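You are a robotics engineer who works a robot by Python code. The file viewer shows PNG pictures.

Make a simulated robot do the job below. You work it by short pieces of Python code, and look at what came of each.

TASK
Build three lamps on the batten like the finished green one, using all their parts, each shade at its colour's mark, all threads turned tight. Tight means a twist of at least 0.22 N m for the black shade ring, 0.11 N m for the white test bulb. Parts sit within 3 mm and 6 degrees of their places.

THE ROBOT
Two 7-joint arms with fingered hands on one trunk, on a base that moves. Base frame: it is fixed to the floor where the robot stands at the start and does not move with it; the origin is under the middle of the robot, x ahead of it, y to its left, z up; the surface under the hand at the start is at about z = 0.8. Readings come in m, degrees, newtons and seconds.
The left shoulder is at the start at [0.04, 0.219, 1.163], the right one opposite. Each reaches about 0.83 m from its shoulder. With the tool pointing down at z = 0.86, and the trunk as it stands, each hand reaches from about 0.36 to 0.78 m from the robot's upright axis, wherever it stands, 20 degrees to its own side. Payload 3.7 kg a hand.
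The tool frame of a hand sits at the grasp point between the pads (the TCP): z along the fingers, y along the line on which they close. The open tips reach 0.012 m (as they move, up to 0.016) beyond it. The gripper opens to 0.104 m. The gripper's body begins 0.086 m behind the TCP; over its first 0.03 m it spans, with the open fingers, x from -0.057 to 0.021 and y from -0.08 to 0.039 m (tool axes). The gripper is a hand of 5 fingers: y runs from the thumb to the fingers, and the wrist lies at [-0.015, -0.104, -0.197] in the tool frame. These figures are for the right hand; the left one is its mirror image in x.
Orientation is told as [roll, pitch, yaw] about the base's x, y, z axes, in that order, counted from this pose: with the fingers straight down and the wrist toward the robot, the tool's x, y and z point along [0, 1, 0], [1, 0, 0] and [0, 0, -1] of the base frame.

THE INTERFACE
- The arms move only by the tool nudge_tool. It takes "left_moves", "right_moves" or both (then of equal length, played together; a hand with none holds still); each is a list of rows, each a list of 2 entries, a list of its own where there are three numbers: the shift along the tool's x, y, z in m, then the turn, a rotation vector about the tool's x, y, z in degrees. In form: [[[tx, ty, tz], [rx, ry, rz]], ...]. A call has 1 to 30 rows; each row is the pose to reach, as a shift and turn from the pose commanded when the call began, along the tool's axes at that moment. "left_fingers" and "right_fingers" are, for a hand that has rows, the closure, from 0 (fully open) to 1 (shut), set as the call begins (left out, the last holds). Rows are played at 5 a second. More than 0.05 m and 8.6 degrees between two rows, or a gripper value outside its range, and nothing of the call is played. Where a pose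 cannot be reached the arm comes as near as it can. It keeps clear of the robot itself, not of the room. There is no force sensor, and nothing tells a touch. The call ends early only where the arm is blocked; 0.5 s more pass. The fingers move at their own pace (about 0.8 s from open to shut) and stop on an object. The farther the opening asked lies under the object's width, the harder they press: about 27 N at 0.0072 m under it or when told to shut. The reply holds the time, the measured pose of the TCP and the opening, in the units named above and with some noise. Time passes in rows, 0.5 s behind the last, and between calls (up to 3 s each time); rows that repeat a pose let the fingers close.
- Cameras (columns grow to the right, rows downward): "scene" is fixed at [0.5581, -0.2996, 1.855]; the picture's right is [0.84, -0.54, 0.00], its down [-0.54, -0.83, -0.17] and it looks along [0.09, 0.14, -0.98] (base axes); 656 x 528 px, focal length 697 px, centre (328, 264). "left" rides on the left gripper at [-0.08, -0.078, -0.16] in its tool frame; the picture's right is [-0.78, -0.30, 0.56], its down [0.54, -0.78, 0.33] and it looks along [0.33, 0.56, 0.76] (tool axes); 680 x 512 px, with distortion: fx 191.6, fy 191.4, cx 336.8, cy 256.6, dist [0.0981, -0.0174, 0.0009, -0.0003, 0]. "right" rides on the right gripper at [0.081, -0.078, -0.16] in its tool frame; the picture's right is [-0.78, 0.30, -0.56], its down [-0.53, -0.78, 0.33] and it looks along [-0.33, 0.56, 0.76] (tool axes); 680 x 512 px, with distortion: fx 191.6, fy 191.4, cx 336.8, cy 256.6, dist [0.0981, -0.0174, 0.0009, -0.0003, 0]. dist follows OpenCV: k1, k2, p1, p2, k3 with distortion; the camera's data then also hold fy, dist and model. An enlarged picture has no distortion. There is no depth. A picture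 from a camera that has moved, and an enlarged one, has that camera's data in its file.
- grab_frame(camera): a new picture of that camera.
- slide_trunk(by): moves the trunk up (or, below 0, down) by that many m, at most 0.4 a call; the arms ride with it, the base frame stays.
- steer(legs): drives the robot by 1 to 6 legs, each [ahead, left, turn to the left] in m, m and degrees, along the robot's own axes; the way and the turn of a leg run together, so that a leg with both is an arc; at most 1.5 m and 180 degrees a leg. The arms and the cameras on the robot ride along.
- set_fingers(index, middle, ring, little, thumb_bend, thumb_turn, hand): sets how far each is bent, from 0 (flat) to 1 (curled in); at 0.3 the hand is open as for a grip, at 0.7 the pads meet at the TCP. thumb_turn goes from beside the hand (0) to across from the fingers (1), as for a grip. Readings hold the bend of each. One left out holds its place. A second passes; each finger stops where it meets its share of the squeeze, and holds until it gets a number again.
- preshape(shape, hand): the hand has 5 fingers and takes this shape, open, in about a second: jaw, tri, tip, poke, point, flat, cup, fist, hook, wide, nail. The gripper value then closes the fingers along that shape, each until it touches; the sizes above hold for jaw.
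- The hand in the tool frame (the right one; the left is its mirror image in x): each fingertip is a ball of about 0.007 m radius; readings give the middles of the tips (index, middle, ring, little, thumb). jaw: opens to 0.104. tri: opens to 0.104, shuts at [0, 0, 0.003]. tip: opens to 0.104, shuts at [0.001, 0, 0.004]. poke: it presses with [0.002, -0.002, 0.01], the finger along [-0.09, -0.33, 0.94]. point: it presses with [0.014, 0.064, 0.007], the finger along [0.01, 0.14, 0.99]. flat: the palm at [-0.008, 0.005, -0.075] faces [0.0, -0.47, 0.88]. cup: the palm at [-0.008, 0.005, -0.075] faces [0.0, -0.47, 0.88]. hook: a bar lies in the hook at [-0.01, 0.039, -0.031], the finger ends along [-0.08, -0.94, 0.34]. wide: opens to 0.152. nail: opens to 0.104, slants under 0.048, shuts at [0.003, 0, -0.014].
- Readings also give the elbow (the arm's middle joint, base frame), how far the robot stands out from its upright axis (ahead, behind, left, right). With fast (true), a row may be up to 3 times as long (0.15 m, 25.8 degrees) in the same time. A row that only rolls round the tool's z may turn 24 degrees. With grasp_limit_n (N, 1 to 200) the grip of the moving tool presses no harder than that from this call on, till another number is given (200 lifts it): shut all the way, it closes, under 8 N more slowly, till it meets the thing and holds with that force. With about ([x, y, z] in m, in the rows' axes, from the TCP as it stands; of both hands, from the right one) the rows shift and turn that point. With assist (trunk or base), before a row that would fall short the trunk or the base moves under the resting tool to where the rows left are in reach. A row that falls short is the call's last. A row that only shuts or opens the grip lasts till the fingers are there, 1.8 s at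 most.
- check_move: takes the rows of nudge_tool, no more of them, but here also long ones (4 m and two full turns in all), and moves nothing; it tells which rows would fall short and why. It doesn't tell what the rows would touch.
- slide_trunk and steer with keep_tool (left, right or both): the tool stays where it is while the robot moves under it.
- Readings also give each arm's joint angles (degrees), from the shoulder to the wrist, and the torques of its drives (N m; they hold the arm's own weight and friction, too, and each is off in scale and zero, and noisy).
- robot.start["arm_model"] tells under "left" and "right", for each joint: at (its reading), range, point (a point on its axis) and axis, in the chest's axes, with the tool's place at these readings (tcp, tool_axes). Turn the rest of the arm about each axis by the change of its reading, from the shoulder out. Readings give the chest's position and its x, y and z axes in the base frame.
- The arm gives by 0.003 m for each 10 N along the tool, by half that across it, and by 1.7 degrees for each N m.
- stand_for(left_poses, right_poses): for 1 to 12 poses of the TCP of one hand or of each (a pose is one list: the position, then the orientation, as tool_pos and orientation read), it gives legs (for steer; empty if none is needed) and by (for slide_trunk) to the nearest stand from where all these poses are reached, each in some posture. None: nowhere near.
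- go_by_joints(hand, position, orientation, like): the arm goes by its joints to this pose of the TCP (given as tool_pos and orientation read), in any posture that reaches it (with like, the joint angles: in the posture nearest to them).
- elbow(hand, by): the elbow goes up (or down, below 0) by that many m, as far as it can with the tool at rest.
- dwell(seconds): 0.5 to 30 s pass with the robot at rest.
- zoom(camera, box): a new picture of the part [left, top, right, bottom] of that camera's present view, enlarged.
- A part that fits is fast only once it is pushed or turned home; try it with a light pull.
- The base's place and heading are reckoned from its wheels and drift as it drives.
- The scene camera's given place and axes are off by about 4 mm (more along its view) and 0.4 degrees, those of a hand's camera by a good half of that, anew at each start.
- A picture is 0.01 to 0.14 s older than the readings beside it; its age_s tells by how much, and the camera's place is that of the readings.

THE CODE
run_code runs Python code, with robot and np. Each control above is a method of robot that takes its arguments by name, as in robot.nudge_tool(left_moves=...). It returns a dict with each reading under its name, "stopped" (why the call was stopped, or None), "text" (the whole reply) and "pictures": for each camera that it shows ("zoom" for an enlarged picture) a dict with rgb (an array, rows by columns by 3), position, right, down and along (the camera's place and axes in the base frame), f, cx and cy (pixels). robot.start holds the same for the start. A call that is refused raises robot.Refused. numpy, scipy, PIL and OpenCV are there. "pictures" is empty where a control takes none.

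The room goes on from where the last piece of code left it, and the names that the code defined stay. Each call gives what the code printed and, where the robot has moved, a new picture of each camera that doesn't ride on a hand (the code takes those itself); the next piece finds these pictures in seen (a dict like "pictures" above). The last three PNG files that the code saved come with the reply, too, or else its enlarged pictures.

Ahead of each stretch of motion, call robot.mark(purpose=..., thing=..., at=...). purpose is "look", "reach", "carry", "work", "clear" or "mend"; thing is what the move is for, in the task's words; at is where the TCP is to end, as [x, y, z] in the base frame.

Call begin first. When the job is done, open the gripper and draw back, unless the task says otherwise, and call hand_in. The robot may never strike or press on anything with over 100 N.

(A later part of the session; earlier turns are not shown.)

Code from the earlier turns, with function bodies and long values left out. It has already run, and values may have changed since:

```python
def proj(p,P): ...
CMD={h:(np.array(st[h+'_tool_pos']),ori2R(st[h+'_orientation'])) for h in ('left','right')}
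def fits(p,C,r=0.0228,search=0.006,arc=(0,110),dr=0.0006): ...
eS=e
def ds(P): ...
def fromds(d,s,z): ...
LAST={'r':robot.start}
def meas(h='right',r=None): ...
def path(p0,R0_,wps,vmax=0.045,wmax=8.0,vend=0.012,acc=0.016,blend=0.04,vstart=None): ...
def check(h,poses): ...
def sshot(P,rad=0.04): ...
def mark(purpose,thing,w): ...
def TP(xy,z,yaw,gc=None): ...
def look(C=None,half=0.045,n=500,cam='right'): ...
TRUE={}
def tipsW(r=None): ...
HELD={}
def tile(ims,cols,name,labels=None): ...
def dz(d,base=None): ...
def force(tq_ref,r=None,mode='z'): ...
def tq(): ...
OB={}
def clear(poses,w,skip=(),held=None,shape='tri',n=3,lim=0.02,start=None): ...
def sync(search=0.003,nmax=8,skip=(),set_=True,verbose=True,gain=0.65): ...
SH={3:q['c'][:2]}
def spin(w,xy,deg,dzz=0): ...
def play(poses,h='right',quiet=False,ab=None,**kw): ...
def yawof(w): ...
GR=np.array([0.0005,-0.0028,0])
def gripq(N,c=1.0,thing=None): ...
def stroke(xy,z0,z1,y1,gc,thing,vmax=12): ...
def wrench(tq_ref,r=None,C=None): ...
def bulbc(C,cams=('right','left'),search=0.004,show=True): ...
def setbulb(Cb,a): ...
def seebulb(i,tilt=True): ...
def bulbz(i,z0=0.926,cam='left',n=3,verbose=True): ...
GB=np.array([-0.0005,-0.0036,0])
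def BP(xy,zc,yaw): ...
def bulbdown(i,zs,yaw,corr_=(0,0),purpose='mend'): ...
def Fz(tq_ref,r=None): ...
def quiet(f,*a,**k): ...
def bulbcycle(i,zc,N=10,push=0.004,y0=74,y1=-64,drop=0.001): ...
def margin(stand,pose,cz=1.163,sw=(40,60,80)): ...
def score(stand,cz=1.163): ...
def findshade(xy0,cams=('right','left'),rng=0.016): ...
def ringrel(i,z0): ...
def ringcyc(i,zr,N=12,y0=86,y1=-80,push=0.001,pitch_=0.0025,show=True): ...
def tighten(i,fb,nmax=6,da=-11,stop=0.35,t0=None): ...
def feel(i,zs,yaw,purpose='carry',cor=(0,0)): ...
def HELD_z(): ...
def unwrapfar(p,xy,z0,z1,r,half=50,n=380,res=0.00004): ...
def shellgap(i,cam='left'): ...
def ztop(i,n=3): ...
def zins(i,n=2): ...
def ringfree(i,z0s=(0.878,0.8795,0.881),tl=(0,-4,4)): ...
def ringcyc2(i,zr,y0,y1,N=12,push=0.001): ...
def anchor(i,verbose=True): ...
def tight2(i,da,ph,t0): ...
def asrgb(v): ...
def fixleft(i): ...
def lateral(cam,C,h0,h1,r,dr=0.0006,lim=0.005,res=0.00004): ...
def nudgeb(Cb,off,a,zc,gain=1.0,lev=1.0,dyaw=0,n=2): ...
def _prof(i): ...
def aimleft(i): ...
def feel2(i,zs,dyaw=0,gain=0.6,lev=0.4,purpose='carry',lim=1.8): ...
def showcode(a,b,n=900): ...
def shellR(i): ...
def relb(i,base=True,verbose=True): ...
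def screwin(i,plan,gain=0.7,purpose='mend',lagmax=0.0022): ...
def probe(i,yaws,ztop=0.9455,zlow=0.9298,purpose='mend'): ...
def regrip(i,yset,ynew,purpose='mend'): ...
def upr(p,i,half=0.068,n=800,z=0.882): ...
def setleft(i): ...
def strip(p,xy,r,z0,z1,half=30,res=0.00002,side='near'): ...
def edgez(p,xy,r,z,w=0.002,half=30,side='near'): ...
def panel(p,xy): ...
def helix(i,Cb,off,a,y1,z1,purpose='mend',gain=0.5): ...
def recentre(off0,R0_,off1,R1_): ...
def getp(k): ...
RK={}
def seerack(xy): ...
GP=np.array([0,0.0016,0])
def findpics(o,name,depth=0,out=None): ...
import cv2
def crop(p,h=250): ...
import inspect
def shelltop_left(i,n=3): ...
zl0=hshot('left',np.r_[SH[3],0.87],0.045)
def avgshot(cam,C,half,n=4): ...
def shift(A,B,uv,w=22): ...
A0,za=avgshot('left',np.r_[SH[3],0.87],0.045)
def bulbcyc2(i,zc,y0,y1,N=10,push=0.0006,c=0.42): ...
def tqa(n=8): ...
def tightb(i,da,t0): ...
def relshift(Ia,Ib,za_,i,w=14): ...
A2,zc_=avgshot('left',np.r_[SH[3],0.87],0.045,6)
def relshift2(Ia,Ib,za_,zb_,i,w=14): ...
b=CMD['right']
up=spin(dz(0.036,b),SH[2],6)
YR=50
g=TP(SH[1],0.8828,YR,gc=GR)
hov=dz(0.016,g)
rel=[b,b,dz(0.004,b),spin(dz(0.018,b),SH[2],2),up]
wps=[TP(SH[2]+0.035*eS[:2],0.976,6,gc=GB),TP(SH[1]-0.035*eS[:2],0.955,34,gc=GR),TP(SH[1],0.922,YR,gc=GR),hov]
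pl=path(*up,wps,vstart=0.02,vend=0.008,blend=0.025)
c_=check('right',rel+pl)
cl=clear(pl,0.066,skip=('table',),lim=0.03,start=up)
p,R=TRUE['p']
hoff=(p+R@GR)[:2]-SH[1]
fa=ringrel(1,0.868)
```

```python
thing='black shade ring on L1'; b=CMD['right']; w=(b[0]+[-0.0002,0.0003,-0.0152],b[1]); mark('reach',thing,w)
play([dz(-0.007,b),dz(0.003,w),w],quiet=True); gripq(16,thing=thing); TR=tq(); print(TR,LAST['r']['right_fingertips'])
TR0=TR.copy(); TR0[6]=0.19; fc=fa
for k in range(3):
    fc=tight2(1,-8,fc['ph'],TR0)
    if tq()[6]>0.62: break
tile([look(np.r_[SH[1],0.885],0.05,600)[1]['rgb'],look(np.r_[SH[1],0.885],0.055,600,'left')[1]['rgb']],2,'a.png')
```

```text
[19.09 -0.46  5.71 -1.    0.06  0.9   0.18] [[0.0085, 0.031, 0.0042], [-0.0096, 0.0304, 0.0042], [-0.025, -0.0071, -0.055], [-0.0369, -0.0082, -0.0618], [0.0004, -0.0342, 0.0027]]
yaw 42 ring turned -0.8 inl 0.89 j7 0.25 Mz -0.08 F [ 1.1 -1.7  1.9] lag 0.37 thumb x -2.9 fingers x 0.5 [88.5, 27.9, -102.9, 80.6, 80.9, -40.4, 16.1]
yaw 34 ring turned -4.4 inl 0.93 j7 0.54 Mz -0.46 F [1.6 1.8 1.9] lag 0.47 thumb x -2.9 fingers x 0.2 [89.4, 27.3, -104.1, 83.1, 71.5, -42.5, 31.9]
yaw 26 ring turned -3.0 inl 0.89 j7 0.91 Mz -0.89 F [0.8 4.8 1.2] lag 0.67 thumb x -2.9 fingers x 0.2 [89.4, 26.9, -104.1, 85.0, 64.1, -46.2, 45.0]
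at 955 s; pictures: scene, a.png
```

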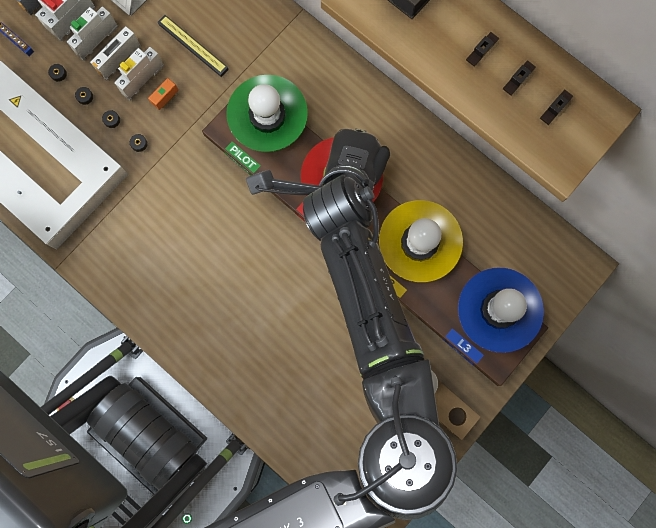

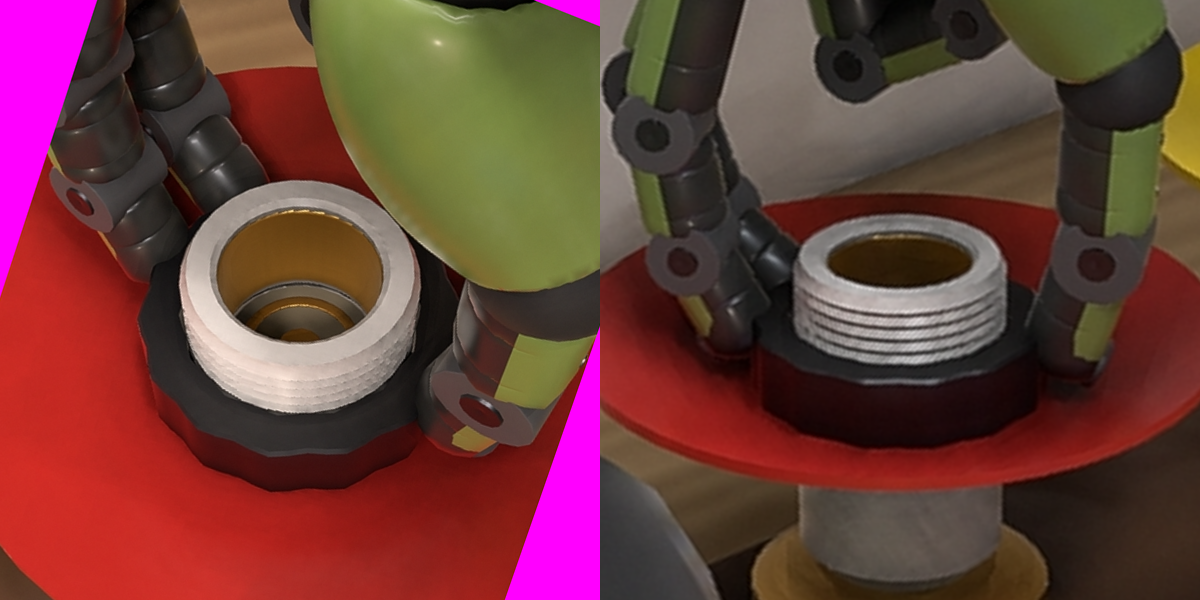

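```python
b=CMD['right']; up=dz(0.016,b); hov=TP(SH[1],0.915,yawof(b)+10,gc=GP); mid=TP(SH[1],0.910,yawof(b)+5,gc=GR)
mark('clear','black shade ring on L1',mid); play([b,b,dz(0.004,b),up,mid],fingers=0.37,quiet=True)
mark('reach','shell on L1',dz(-0.010,hov)); r=play([((mid[0]+hov[0])/2+[0,0,0.002],hov[1]),dz(0.001,hov),hov],fingers=0.865); print(r['right_fingertips']); sync(); anchor(1); quiet(setleft,1)
fd=ringrel(1,0.868); print('phase before',fa['ph']%25.714,'under load',fc['ph']%25.714,'now',fd['ph']%25.714)
T=tipsW(); print(np.round((T[[0,1,4],:2]-SH[1])*1000,1),np.round(np.linalg.norm(T[[0,1,4],:2]-SH[1],axis=1)*1000,1),T[[0,1,4],2])
tile([look(np.r_[SH[1],0.895],0.04,600)[1]['rgb'],look(np.r_[SH[1],0.895],0.045,600,'left')[1]['rgb']],2,'a.png')
```

```text
t=959.1 right pos [ 0.7359 -0.0614  0.9157] ori [-0.2  0.1 51.8] err mm [ 0.3 -1.3  0.7] deg [-0.2  -0.1  -0.13] open 0.018 q [92.2, 29.2, -102.4, 85.3, 75.9, -44.9, 28.2] chest z 1.1625 
[[0.0081, 0.0164, 0.0046], [-0.0085, 0.0165, 0.0038], [-0.0248, -0.0073, -0.0552], [-0.0355, -0.0082, -0.0625], [-0.0005, -0.0184, 0.0024]]
locate right pbulb:0.3 lab1:0.0 labP:0.2 lab2:0.1 shift [-0.2  0.4  0. ] [-0.03 -0.08  0.15] sd 0.39
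true [ 0.7361 -0.0609  0.9154] [-0.13  0.16 52.11] minus cmd mm [ 0.51 -0.81  0.41] deg [-0.21 -0.    0.18]
anchor shift [-0.1 -0.2 -1. ] inl 0.91 n 118 true-cmd [ 0.5 -0.2 -0.4]
ring z 0.8677 (raw 0.8681, shell 0.8936) phase 12.7 off [0.08 0.04] tilt [-0.    0.02] inl 0.90
phase before 20.412445380610816 under load 12.207261794281974 now 12.697482081910907
[[  3.5  16. ]
 [ 16.7   5.9]
 [-11.  -16.8]] [16.3 17.7 20.1] [0.9102 0.911  0.9125]
at 959 s; pictures: scene, a.png
```

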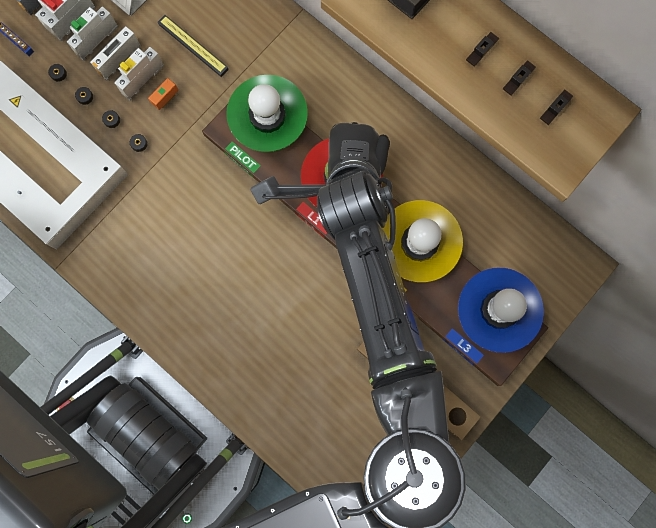

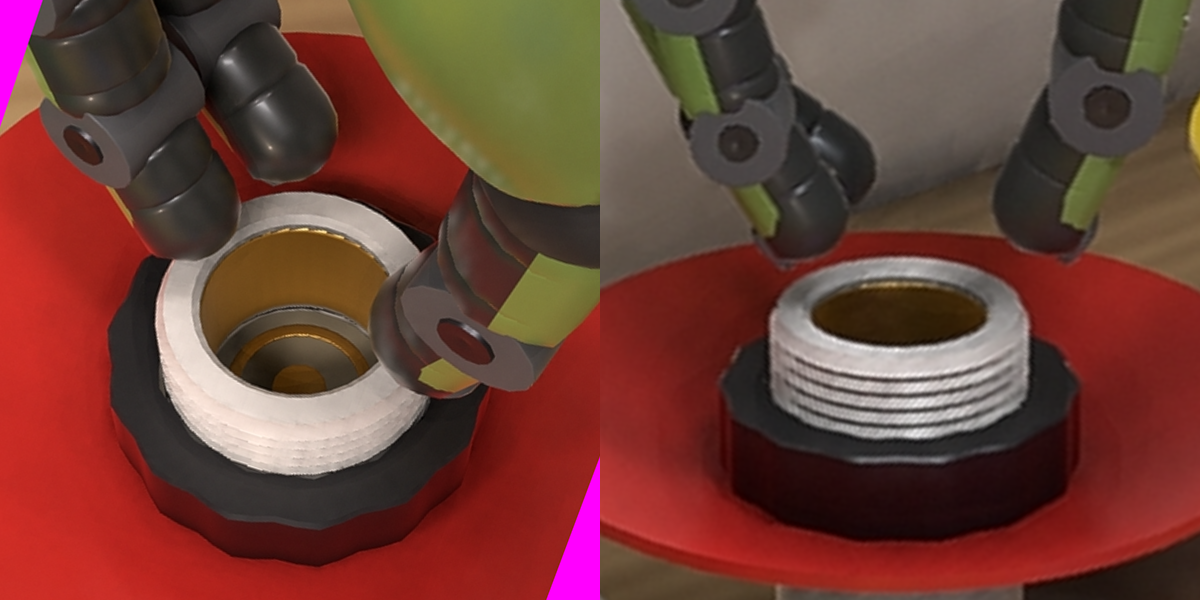

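```python
b4=(CMD['right'][0]+[0.0006,0.0010,0],CMD['right'][1]); t40=tq()
rows=[dz(-d,b4) for d in (0.003,0.008,0.012,0.016,0.021,0.026,0.030,0.033)]
mark('work','shell on L1',rows[-1]); r=play(rows,quiet=True); print(force(t40)); print(np.round(r['right_fingertips'],4)); print(meas()[0])
tile([look(np.r_[SH[1],0.895],0.04,600)[1]['rgb'],look(np.r_[SH[1],0.885],0.055,600,'left')[1]['rgb']],2,'a.png')
up=[dz(-0.024,b4),dz(-0.014,b4),dz(-0.004,b4),dz(0.010,b4)]
xy=np.array(RK['bulb2'])[:2]; 
q=fits(sshot(np.r_[xy,0.8583]),np.r_[xy,0.8583],0.0224,search=0.006,dr=0); print(xy,{k:v for k,v in q.items() if k in('c','r','n','rms','uvc')})
hov=TP(xy,0.889,22,gc=GB)
wps=[TP(fromds(0.655,-0.275,0)[:2],0.940,34,gc=GB),TP(fromds(0.57,-0.40,0)[:2],0.940,26,gc=GB),TP(xy,0.925,22,gc=GB),hov]
pl=path(*up[-1],wps,vstart=0.016,vend=0.008,blend=0.025); print(len(pl),check('right',up+pl),clear(pl,0.066,skip=('table',),lim=0.04,start=up[-1]),ds(np.r_[xy,0]))
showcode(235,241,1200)
```

```text
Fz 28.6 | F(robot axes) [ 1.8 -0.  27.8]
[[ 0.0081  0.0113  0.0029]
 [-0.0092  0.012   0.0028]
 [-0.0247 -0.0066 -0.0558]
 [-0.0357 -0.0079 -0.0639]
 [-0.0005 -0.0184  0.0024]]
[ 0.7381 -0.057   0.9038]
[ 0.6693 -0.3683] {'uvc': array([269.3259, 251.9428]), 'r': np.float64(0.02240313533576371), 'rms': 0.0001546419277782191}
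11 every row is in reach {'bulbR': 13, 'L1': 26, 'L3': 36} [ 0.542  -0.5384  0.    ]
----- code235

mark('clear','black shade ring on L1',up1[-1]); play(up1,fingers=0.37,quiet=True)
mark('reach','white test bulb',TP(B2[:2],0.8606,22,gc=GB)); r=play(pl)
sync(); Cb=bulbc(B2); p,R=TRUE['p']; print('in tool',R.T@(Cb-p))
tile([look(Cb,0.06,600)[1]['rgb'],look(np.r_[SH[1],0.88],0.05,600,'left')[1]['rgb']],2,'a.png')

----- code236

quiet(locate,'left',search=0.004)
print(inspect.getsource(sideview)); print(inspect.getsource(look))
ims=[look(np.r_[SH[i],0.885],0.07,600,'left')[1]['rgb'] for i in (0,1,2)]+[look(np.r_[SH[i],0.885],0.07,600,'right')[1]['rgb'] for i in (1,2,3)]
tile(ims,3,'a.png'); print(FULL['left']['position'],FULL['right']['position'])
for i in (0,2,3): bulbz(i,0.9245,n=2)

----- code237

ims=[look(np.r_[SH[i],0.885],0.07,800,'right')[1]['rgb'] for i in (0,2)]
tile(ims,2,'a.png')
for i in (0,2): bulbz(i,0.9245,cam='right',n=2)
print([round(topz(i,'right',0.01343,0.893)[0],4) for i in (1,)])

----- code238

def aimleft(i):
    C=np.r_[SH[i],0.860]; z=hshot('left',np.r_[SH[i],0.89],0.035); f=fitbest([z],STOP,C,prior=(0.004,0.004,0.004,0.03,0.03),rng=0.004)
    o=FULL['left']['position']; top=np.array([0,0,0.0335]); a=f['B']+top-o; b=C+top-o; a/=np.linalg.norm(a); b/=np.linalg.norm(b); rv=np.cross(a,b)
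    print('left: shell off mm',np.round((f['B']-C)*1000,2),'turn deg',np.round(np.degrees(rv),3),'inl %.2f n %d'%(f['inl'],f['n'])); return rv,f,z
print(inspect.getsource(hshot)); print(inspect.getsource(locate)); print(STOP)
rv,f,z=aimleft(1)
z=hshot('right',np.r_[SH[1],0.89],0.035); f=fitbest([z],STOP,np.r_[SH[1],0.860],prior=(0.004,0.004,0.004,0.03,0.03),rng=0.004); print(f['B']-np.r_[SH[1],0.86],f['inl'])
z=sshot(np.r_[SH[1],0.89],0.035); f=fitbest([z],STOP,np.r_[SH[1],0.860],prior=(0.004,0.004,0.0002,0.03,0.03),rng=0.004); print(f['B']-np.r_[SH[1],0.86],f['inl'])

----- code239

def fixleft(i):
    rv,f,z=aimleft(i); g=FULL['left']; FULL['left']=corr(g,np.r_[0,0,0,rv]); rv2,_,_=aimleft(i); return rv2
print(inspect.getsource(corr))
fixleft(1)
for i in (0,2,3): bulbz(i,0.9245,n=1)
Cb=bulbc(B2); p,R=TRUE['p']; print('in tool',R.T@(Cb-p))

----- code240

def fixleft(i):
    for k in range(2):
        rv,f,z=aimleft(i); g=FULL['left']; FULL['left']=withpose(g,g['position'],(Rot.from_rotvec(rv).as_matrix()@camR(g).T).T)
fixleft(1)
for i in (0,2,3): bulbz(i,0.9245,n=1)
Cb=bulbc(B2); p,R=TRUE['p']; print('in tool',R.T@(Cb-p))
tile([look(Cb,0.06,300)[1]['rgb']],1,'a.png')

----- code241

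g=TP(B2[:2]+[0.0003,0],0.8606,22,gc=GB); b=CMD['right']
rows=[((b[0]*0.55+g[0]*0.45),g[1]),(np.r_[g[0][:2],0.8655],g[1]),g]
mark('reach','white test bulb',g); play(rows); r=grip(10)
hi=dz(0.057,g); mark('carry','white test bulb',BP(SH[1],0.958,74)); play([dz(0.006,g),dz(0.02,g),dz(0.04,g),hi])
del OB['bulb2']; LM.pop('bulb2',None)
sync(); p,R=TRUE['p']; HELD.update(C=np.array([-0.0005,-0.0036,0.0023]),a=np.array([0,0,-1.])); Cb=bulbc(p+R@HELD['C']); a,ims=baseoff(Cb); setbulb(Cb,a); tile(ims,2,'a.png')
at 961 s; pictures: scene, a.png
```

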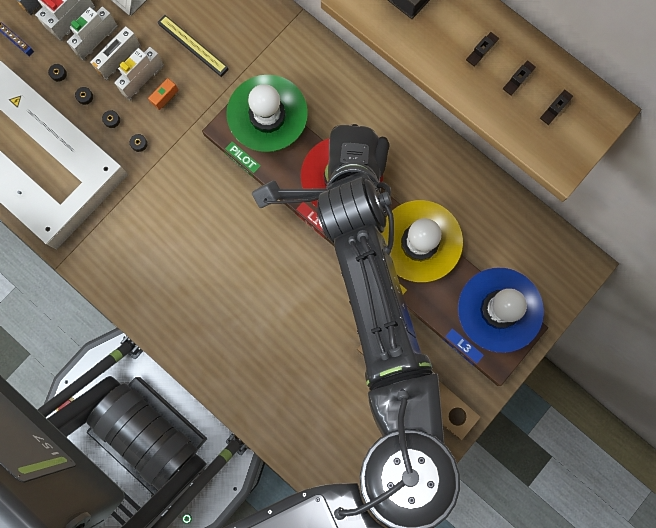

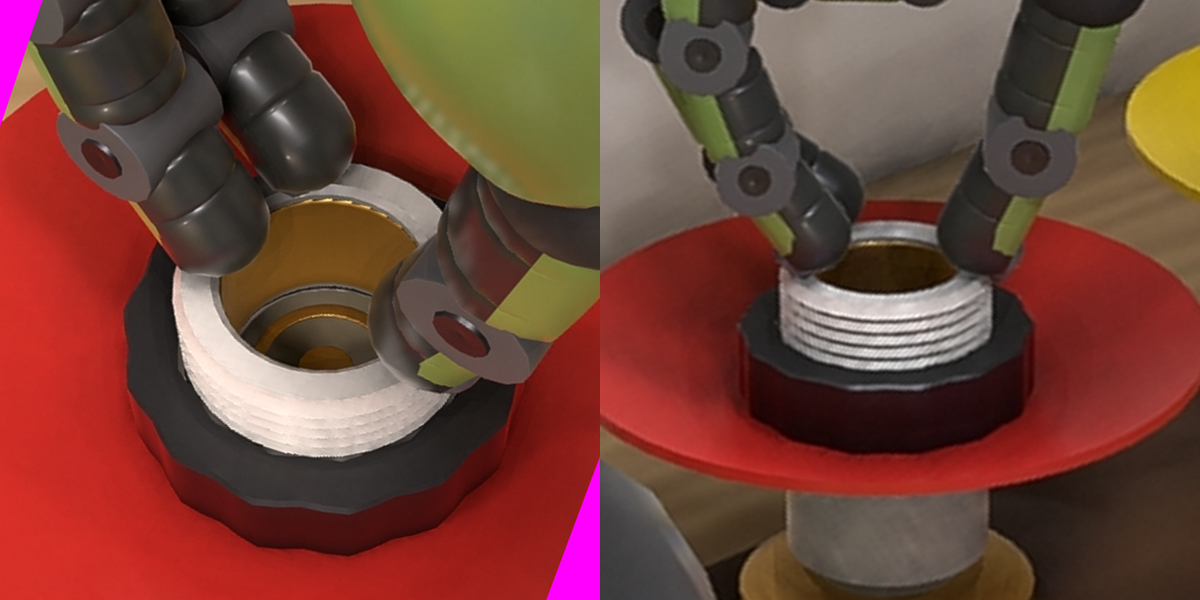

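```python
mark('clear','shell on L1',up[-1]); play(up,quiet=True)
mark('reach','white test bulb',TP(xy,0.8606,22,gc=GB)); r=play(pl,fingers=0.38)
sync(); Cb=bulbc(np.r_[xy,0.8583]); p,R=TRUE['p']; print('in tool',R.T@(Cb-p),(Cb[:2]-xy)*1000,Cb[2])
tile([look(Cb,0.06,600)[1]['rgb'],look(Cb-[0,0,0.01],0.055,600,'left')[1]['rgb']],2,'a.png')
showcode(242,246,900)
```

```text
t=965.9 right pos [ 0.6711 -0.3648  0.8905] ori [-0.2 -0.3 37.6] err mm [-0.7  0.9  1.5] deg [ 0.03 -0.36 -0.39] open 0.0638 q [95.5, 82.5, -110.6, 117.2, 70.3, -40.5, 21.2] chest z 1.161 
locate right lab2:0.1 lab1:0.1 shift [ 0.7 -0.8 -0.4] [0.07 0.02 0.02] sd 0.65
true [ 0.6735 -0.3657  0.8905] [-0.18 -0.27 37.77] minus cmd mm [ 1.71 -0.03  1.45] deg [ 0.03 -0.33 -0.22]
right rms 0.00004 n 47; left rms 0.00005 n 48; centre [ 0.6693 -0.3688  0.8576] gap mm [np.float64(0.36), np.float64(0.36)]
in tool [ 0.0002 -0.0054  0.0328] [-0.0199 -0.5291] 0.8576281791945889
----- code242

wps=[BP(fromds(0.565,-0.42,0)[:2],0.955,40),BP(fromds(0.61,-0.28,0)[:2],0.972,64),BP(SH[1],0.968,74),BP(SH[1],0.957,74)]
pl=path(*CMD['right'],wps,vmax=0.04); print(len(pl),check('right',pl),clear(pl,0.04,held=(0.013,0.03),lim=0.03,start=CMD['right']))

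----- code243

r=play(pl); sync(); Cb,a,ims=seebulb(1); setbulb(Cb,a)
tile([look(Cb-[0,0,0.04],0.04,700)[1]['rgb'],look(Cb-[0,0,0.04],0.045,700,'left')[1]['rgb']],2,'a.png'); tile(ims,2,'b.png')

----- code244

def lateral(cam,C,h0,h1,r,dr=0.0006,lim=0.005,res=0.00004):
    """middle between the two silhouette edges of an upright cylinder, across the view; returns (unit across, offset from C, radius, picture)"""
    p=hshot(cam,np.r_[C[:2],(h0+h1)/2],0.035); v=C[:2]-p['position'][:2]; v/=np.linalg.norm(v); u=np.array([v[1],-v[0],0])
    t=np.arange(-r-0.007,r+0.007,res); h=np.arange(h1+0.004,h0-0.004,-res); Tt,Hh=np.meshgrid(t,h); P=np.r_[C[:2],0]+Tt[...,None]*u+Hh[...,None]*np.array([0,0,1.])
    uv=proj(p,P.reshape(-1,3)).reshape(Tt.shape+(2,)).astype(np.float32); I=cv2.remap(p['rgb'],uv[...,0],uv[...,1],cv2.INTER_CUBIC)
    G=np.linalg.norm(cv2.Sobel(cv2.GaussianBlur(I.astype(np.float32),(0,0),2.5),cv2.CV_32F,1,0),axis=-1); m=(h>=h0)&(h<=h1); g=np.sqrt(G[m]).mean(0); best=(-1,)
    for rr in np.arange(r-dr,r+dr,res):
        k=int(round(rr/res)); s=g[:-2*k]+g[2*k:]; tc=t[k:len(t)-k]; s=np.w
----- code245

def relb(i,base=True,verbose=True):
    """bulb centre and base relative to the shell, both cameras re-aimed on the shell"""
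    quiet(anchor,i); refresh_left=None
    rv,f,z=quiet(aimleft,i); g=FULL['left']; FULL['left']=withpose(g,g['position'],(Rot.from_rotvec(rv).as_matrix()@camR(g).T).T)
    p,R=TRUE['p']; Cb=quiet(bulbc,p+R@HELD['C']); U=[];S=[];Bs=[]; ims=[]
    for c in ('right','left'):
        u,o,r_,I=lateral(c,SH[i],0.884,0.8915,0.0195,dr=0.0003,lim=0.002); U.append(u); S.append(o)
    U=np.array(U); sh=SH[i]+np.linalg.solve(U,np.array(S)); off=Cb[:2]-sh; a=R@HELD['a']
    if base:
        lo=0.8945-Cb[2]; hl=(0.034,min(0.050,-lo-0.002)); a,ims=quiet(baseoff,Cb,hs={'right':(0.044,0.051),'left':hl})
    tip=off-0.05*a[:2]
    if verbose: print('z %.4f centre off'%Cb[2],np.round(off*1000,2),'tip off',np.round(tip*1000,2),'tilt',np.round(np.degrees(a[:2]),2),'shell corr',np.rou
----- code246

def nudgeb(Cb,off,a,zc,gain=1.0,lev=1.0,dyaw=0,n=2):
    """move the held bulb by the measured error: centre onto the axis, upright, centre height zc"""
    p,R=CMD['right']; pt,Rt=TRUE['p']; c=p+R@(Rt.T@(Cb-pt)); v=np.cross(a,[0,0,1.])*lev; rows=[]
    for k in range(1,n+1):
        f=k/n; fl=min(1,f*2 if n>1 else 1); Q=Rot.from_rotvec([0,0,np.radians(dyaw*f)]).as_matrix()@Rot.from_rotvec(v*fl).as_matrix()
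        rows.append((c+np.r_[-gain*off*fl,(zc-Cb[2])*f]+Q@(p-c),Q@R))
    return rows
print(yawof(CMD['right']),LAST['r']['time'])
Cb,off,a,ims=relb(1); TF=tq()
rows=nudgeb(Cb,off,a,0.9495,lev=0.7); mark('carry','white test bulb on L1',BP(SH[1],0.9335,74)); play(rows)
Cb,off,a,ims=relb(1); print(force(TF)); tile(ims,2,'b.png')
at 966 s; pictures: scene, a.png
```

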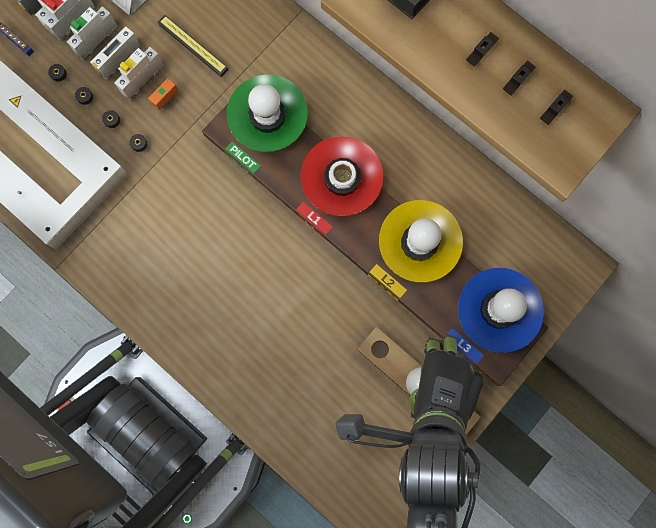

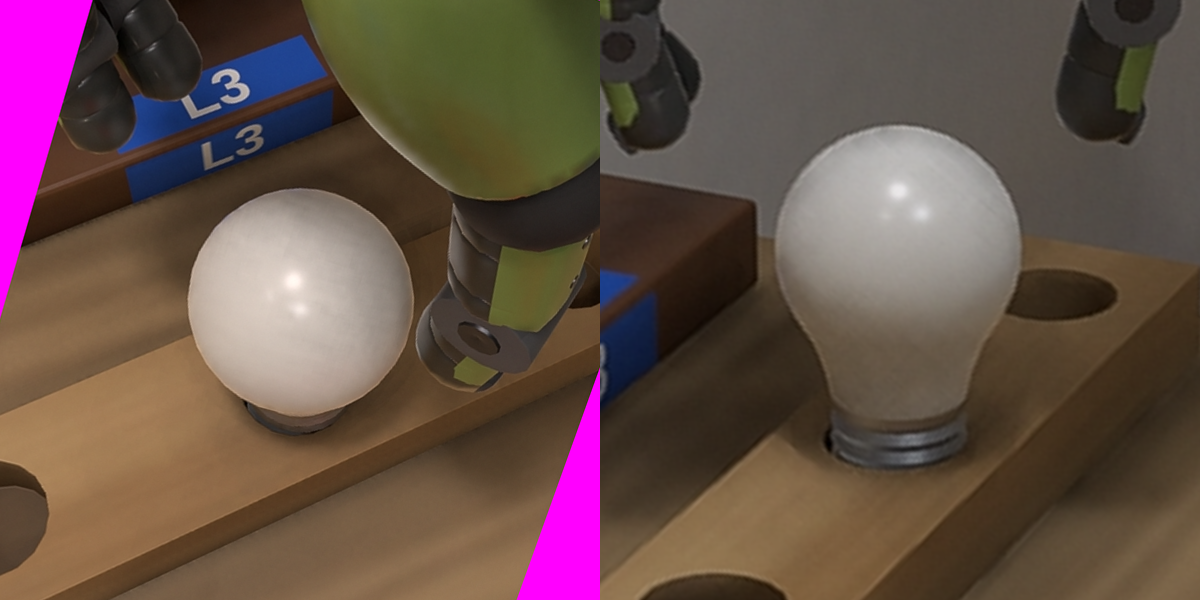

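```python
g=TP(xy+[0.0,-0.0003],0.8604,22,gc=GB); b=CMD['right']
rows=[((b[0]*0.55+g[0]*0.45),g[1]),(np.r_[g[0][:2],0.8655],g[1]),g]
mark('reach','white test bulb',g); play(rows,fingers=0.42,quiet=True); r=gripq(10,thing='white test bulb'); print(r['right_fingertips'])
OB.pop('bulbR',None); quiet(sync,set_=False); p,R=TRUE['p']; Cb=bulbc(np.r_[xy,0.8583]); o=R.T@(Cb-p); print('in tool',np.round(o*1000,1))
HELD.update(C=o,a=np.array([0,0,-1.]))
lift=[dz(0.006,g),dz(0.02,g),dz(0.04,g)]; hi=dz(0.066,g)
wps=[BP(fromds(0.560,-0.43,0)[:2],0.955,40),BP(fromds(0.61,-0.28,0)[:2],0.972,64),BP(SH[1],0.968,74),BP(SH[1],0.957,74)]
pl=lift+[hi]+path(*hi,wps,vstart=0.026,vmax=0.04,vend=0.006); print(len(pl),check('right',pl),clear(pl[3:],0.04,held=(0.013,0.03),lim=0.04))
print(np.round([ds(np.r_[w[0][:2],0])[:2].tolist()+[w[0][2],yawof(w)] for w in pl],3))
```

```text
[[0.0095, 0.0262, 0.0038], [-0.0085, 0.0238, 0.0036], [-0.0251, -0.0076, -0.0596], [-0.0363, -0.0084, -0.0653], [0.0001, -0.0276, 0.0022]]
right rms 0.00005 n 33; left rms 0.00007 n 32; centre [ 0.6706 -0.3676  0.8584] gap mm [np.float64(0.31), np.float64(0.31)]
in tool [-0.3 -1.4  2.2]
15 every row is in reach {'L1': 5, 'shelf': 24}
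[[ 0.545 -0.537  0.866 22.   ]
 [ 0.545 -0.537  0.88  22.   ]
 [ 0.545 -0.537  0.9   22.   ]
 [ 0.545 -0.537  0.926 22.   ]
 [ 0.55  -0.512  0.933 26.099]
 [ 0.556 -0.475  0.943 32.405]
 [ 0.564 -0.437  0.952 38.712]
 [ 0.574 -0.399  0.959 44.721]
 [ 0.586 -0.362  0.963 50.653]
 [ 0.598 -0.324  0.967 56.585]
 [ 0.614 -0.291  0.971 62.518]
 [ 0.643 -0.27   0.971 67.534]
 [ 0.679 -0.26   0.969 72.009]
 [ 0.695 -0.256  0.963 74.   ]
 [ 0.695 -0.256  0.957 74.   ]]
at 969 s; pictures: scene, 4958_zoom.png, 4959_zoom.png, 4960_zoom.png
```

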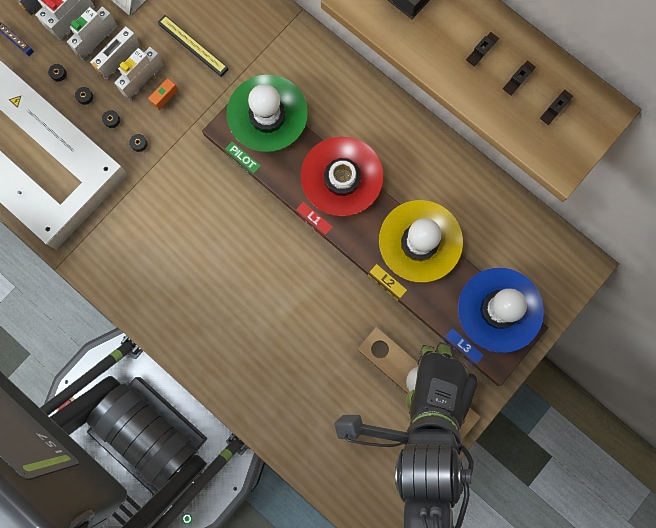

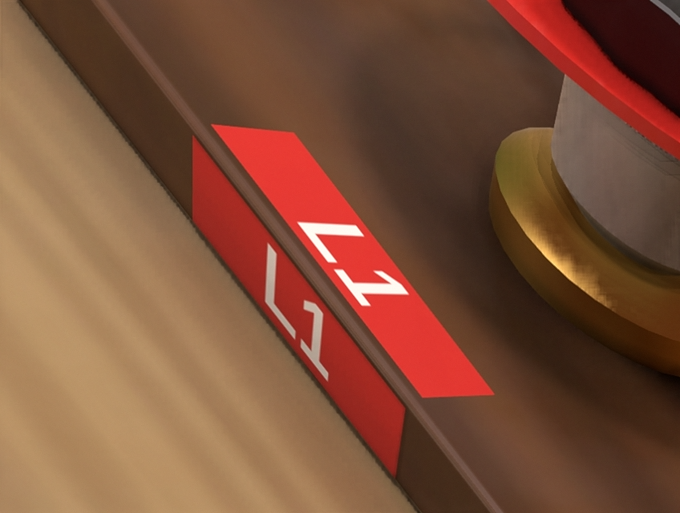

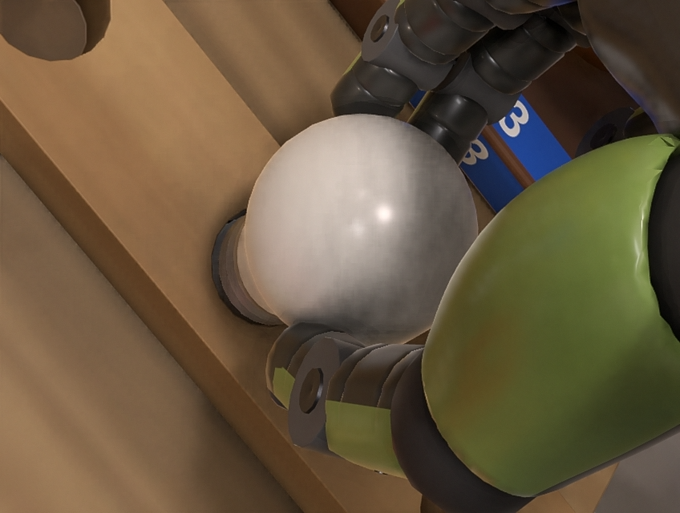

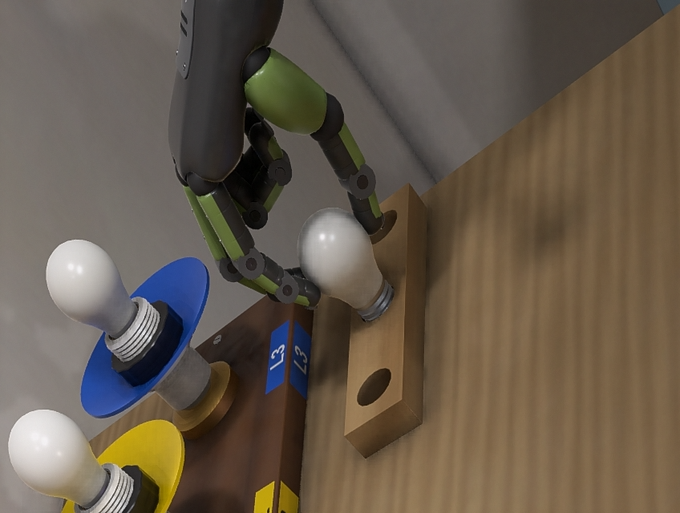

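```python
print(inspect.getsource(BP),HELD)
pl[-1]=dz(0.002,pl[-1]); pl[-2]=dz(0.001,pl[-2])
mark('carry','white test bulb for L1',pl[-1]); r=play(pl)
sync(); quiet(setleft,1); Cb,off,a,ims=relb(1); setbulb(Cb,a); tile(ims,1,'b.png')
tile([look(Cb-[0,0,0.04],0.04,600)[1]['rgb'],look(Cb-[0,0,0.04],0.045,600,'left')[1]['rgb']],2,'a.png')
```

```text
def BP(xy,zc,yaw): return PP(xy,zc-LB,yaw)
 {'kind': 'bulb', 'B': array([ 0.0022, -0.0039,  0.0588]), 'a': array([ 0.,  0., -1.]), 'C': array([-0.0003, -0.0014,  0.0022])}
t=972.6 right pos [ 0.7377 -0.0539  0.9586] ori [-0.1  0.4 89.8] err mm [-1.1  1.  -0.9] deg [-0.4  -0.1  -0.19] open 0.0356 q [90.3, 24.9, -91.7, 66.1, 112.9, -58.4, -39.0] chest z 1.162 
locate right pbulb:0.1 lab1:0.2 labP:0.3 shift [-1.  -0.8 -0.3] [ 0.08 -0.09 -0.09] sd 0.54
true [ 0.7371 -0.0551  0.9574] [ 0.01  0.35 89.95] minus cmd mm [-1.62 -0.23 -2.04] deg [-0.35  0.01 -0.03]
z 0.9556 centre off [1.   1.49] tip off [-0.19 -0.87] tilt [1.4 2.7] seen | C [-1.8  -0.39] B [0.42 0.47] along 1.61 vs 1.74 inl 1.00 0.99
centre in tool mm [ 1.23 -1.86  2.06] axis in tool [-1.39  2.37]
at 973 s; pictures: scene, b.png, a.png
```

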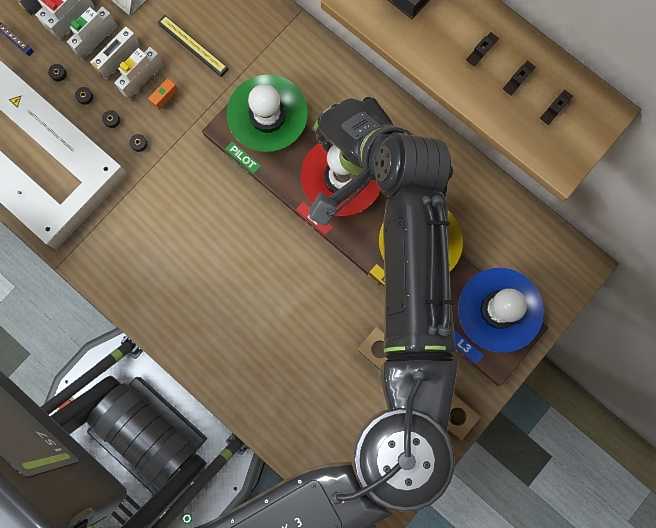

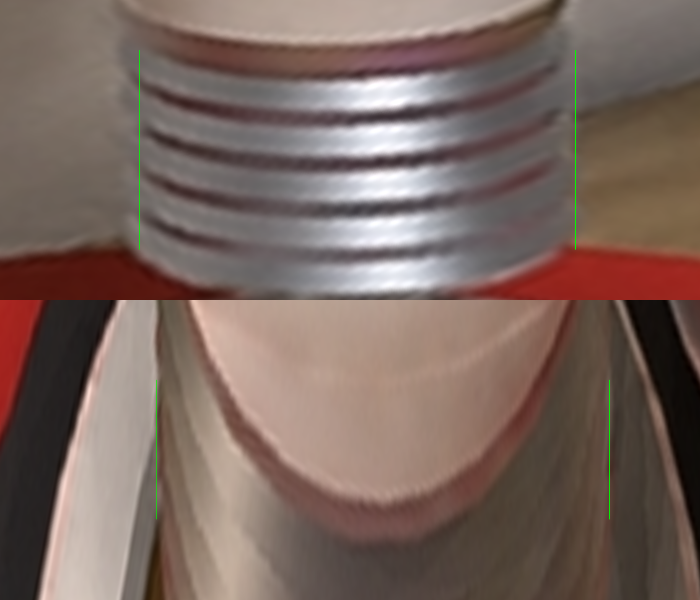

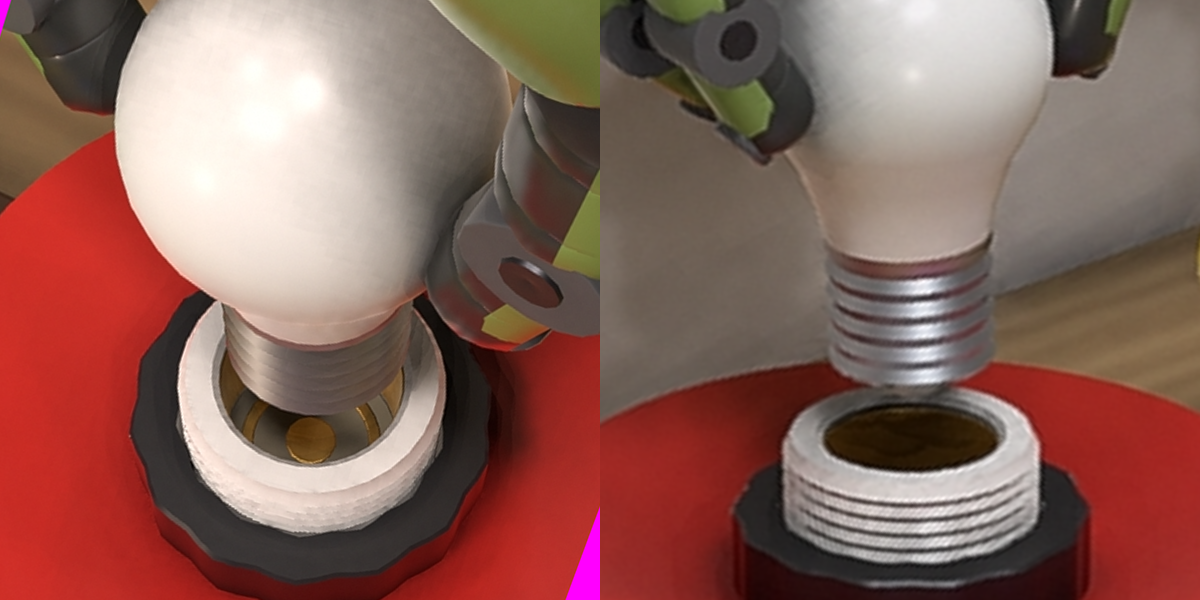

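```python
thing='white test bulb on L1'
rows=nudgeb(Cb,off,a,0.951,gain=0.9,lev=0.7); mark('carry',thing,BP(SH[1],0.9334,74)); play(rows,quiet=True)
Cb,off,a,ims=relb(1); setbulb(Cb,a); tile(ims,1,'b.png')
assert np.linalg.norm(off-0.05*a[:2])<0.002
Cb,off,a,F=feel2(1,[0.946,0.940,0.935,0.9305],gain=0.5,lev=0.0,purpose='carry')
```

```text
z 0.9518 centre off [0.29 1.31] tip off [0.33 1.2 ] tilt [-0.   0.1] seen | C [-1.29 -0.75] B [-1.22 -0.65] along 1.24 vs 1.12 inl 1.00 0.89
centre in tool mm [ 0.73 -2.81  2.46] axis in tool [-0.91  1.92]
asked 0.9460 Fz -0.2 z 0.9455 centre off [-0.05  0.43] tip off [-0.18  0.24] tilt [0.1 0.2] seen | C [-0.33 -0.35] B [-0.14 -0.31] along 0.46 vs 0.26 inl 1.00 0.79
asked 0.9400 Fz -0.1 z 0.9398 centre off [-0.03  0.25] tip off [-0.27  0.03] tilt [0.3 0.3] seen | C [-0.18 -0.22] B [ 0.06 -0.22] along 0.36 vs 0.15 inl 1.00 0.83
asked 0.9350 Fz 0.2 z 0.9355 centre off [-0.19 -0.12] tip off [-0.2  -0.16] tilt [0.  0.1]  | C [ 0.22 -0.06] B [0.38] along -0.02 vs -0.22 inl 1.00 0.84
asked 0.9305 Fz 4.8 z 0.9334 centre off [0.45 0.15] tip off [0.53 0.24] tilt [-0.1 -0.1]  | C [-0.29  0.19] B [-0.1] along 0.65 vs 0.42 inl 1.00 0.88
at 977 s; pictures: scene, b.png, a.png
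```

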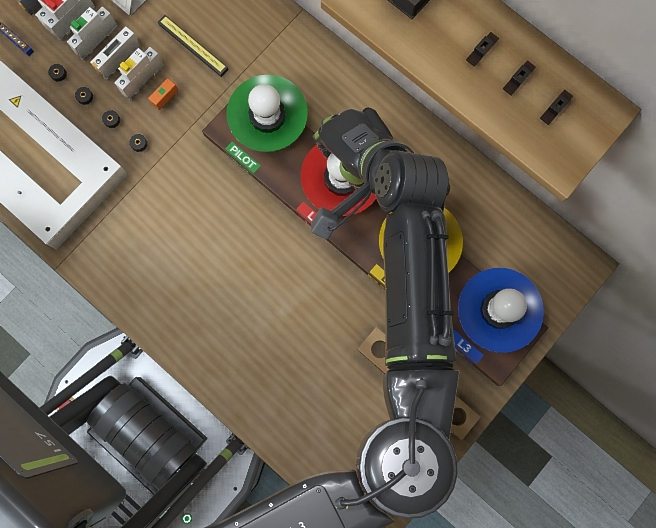

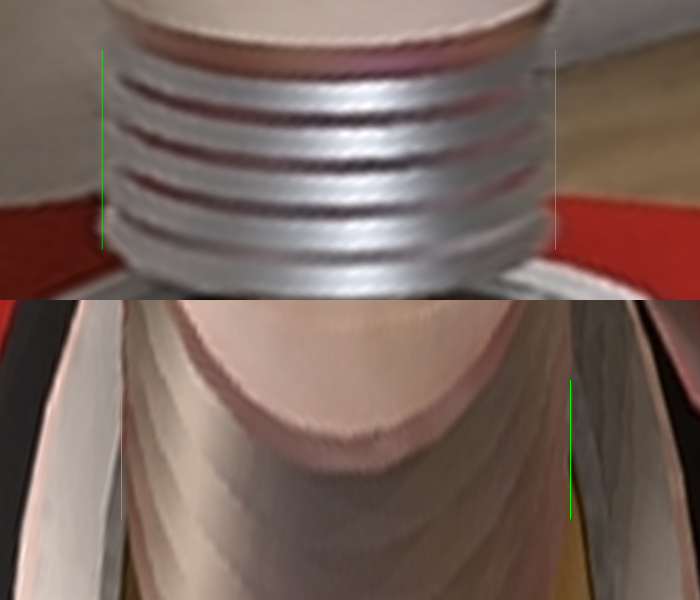

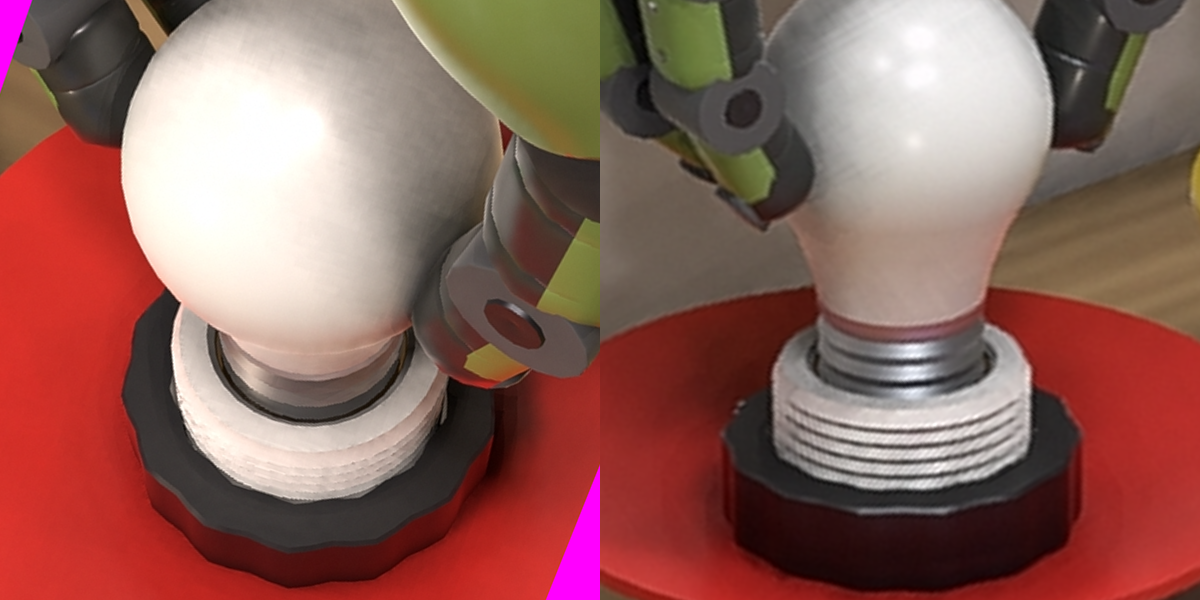

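```python
thing='white test bulb on L1'; b=CMD['right']; z=b[0][2]
test=[spin(b,SH[1],a_,0.002) for a_ in np.linspace(0,-138,16)]; cl=clear(test,0.04,skip=('table',),lim=0.03); print(cl)
test2=[TP(SH[1],0.935,y,gc=GB) for y in np.linspace(82,-64,16)]; cl2=clear(test2,0.062,skip=('table',),lim=0.03); print(cl2)
assert min(list(cl.values())+list(cl2.values())+[99])>12
r=quiet(stroke,SH[1],z+0.0016,z+0.0004,-64,GB,thing,vmax=14); print(r['right_fingertips'],tq()[6])
Cb,off,a,ims=relb(1,base=False); TOTB=138
zc=0.9334-0.00138
if abs(Cb[2]-zc)<0.0006:
    for k in range(3):
        za,zb=bulbcyc2(1,zc,82,-64); zc-=0.00146; TOTB+=146
        if abs(zb-zc)>0.0007: break
print(TOTB,zc)
tile([look(np.r_[SH[1],0.90],0.04,600)[1]['rgb'],look(np.r_[SH[1],0.90],0.045,600,'left')[1]['rgb']],2,'a.png')
```

```text
{'L1': 28, 'shelf': 30}
{'shelf': 14}
[[0.0095, 0.0246, 0.0044], [-0.0085, 0.0238, 0.0036], [-0.025, -0.004, -0.0658], [-0.0376, -0.0057, -0.0703], [0.001, -0.0285, 0.0024]] 0.06
z 0.9321 centre off [ 0.11 -0.09] tip off [0.25 0.16] tilt [-0.2 -0.3]  | C [-0.06 -0.08] B [] along 0.62 vs 0.08 inl 1.00 0.91
z before 0.9321 after 0.9312 j7 0.15 thumb x -0.1 grip at [-2.7 -4.1  1.8] off [-0.7  1. ]
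z before 0.9306 after 0.9293 j7 0.15 thumb x 0.6 grip at [-0.1 -3.4  4.5] off [ 0.2 -0. ]
z before 0.9291 after 0.9277 j7 0.13 thumb x -0.7 grip at [-0.3 -3.4  3.1] off [ 0.2 -0.1]
576 0.9276399999999999
at 1003 s; pictures: scene, a.png
```

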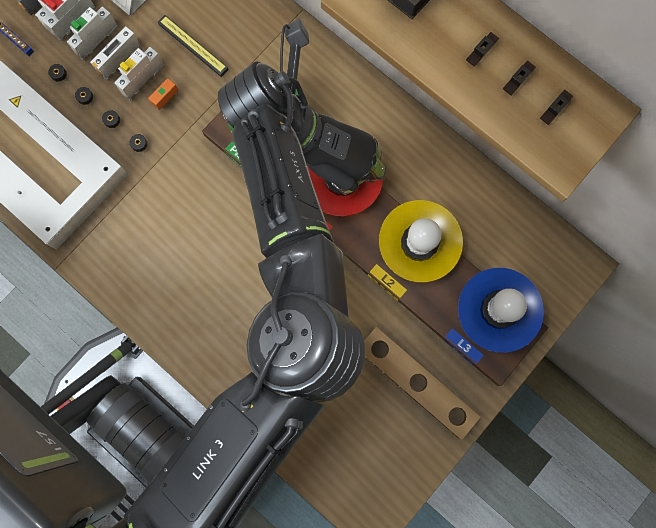

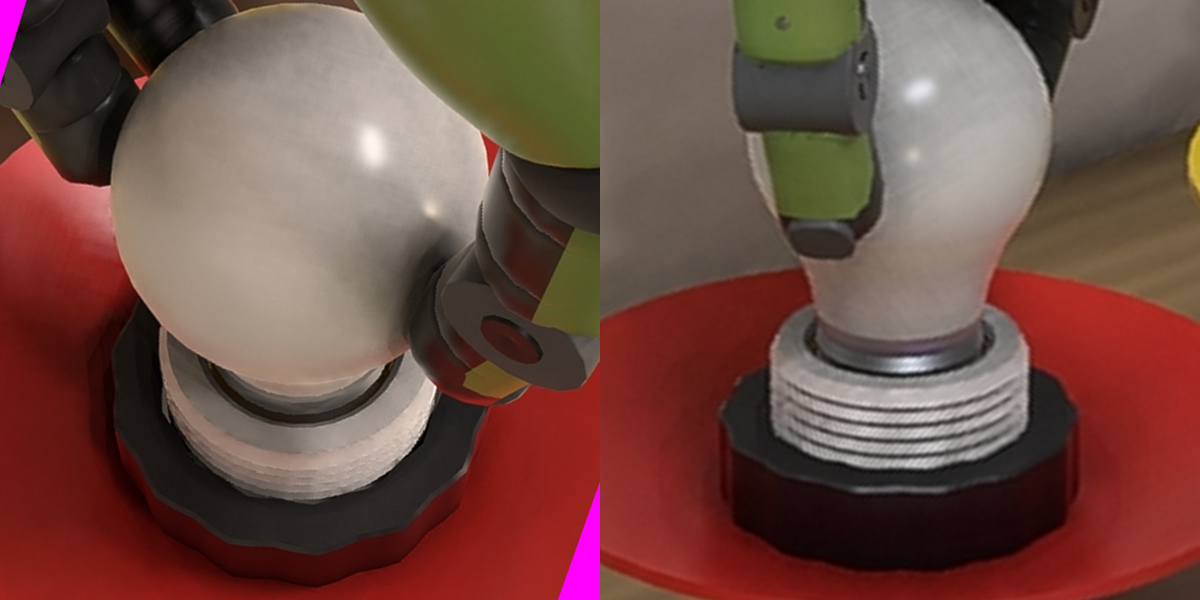

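```python
for y0,y1 in ((80,-52),(75,-45)):
    za,zb=bulbcyc2(1,zc,y0,y1); zc-=(y0-y1)*1e-5; TOTB+=y0-y1; assert abs(zb-zc)<0.0007
za,zb=bulbcyc2(1,zc,75,2,N=16); TOTB+=73; T1b=tq(); print(TOTB,T1b); T1b[6]=0.17
for k in range(4):
    d7,mz=tightb(1,-10,T1b); TOTB+=10
    if d7>0.28: break
print(TOTB)
tile([look(np.r_[SH[1],0.90],0.04,600)[1]['rgb'],look(np.r_[SH[1],0.90],0.045,600,'left')[1]['rgb']],2,'a.png')
```

```text
z before 0.9280 after 0.9264 j7 0.21 thumb x -0.1 grip at [ 1.3 -2.7  1.8] off [ 0.4 -0.1]
z before 0.9264 after 0.9251 j7 -0.13 thumb x -0.1 grip at [ 1.7 -5.5  3. ] off [ 0.2 -0.2]
z before 0.9251 after 0.9243 j7 0.12 thumb x -2.5 grip at [-0.4 -3.6  2.4] off [ 0.4 -0. ]
901 [20.76  4.72  5.37 -3.65 -1.9  -0.99  0.12]
yaw -8 z 0.9243 j7 0.16 (d -0.01) Mz -0.17 F [-2.2 -0.   0.7] lag 0.21 thumb x -0.9 fingers x 0.1 [ 0.27 -0.86 -0.29  0.52  0.06 -0.37 -0.01]
yaw -18 z 0.9244 j7 0.55 (d 0.38) Mz -0.53 F [-2.   0.5 -0.2] lag 0.62 thumb x -2.9 fingers x -0.1 [ 0.24 -0.56 -0.61  0.53 -0.27 -0.5   0.38]
921
at 1027 s; pictures: scene, a.png
```

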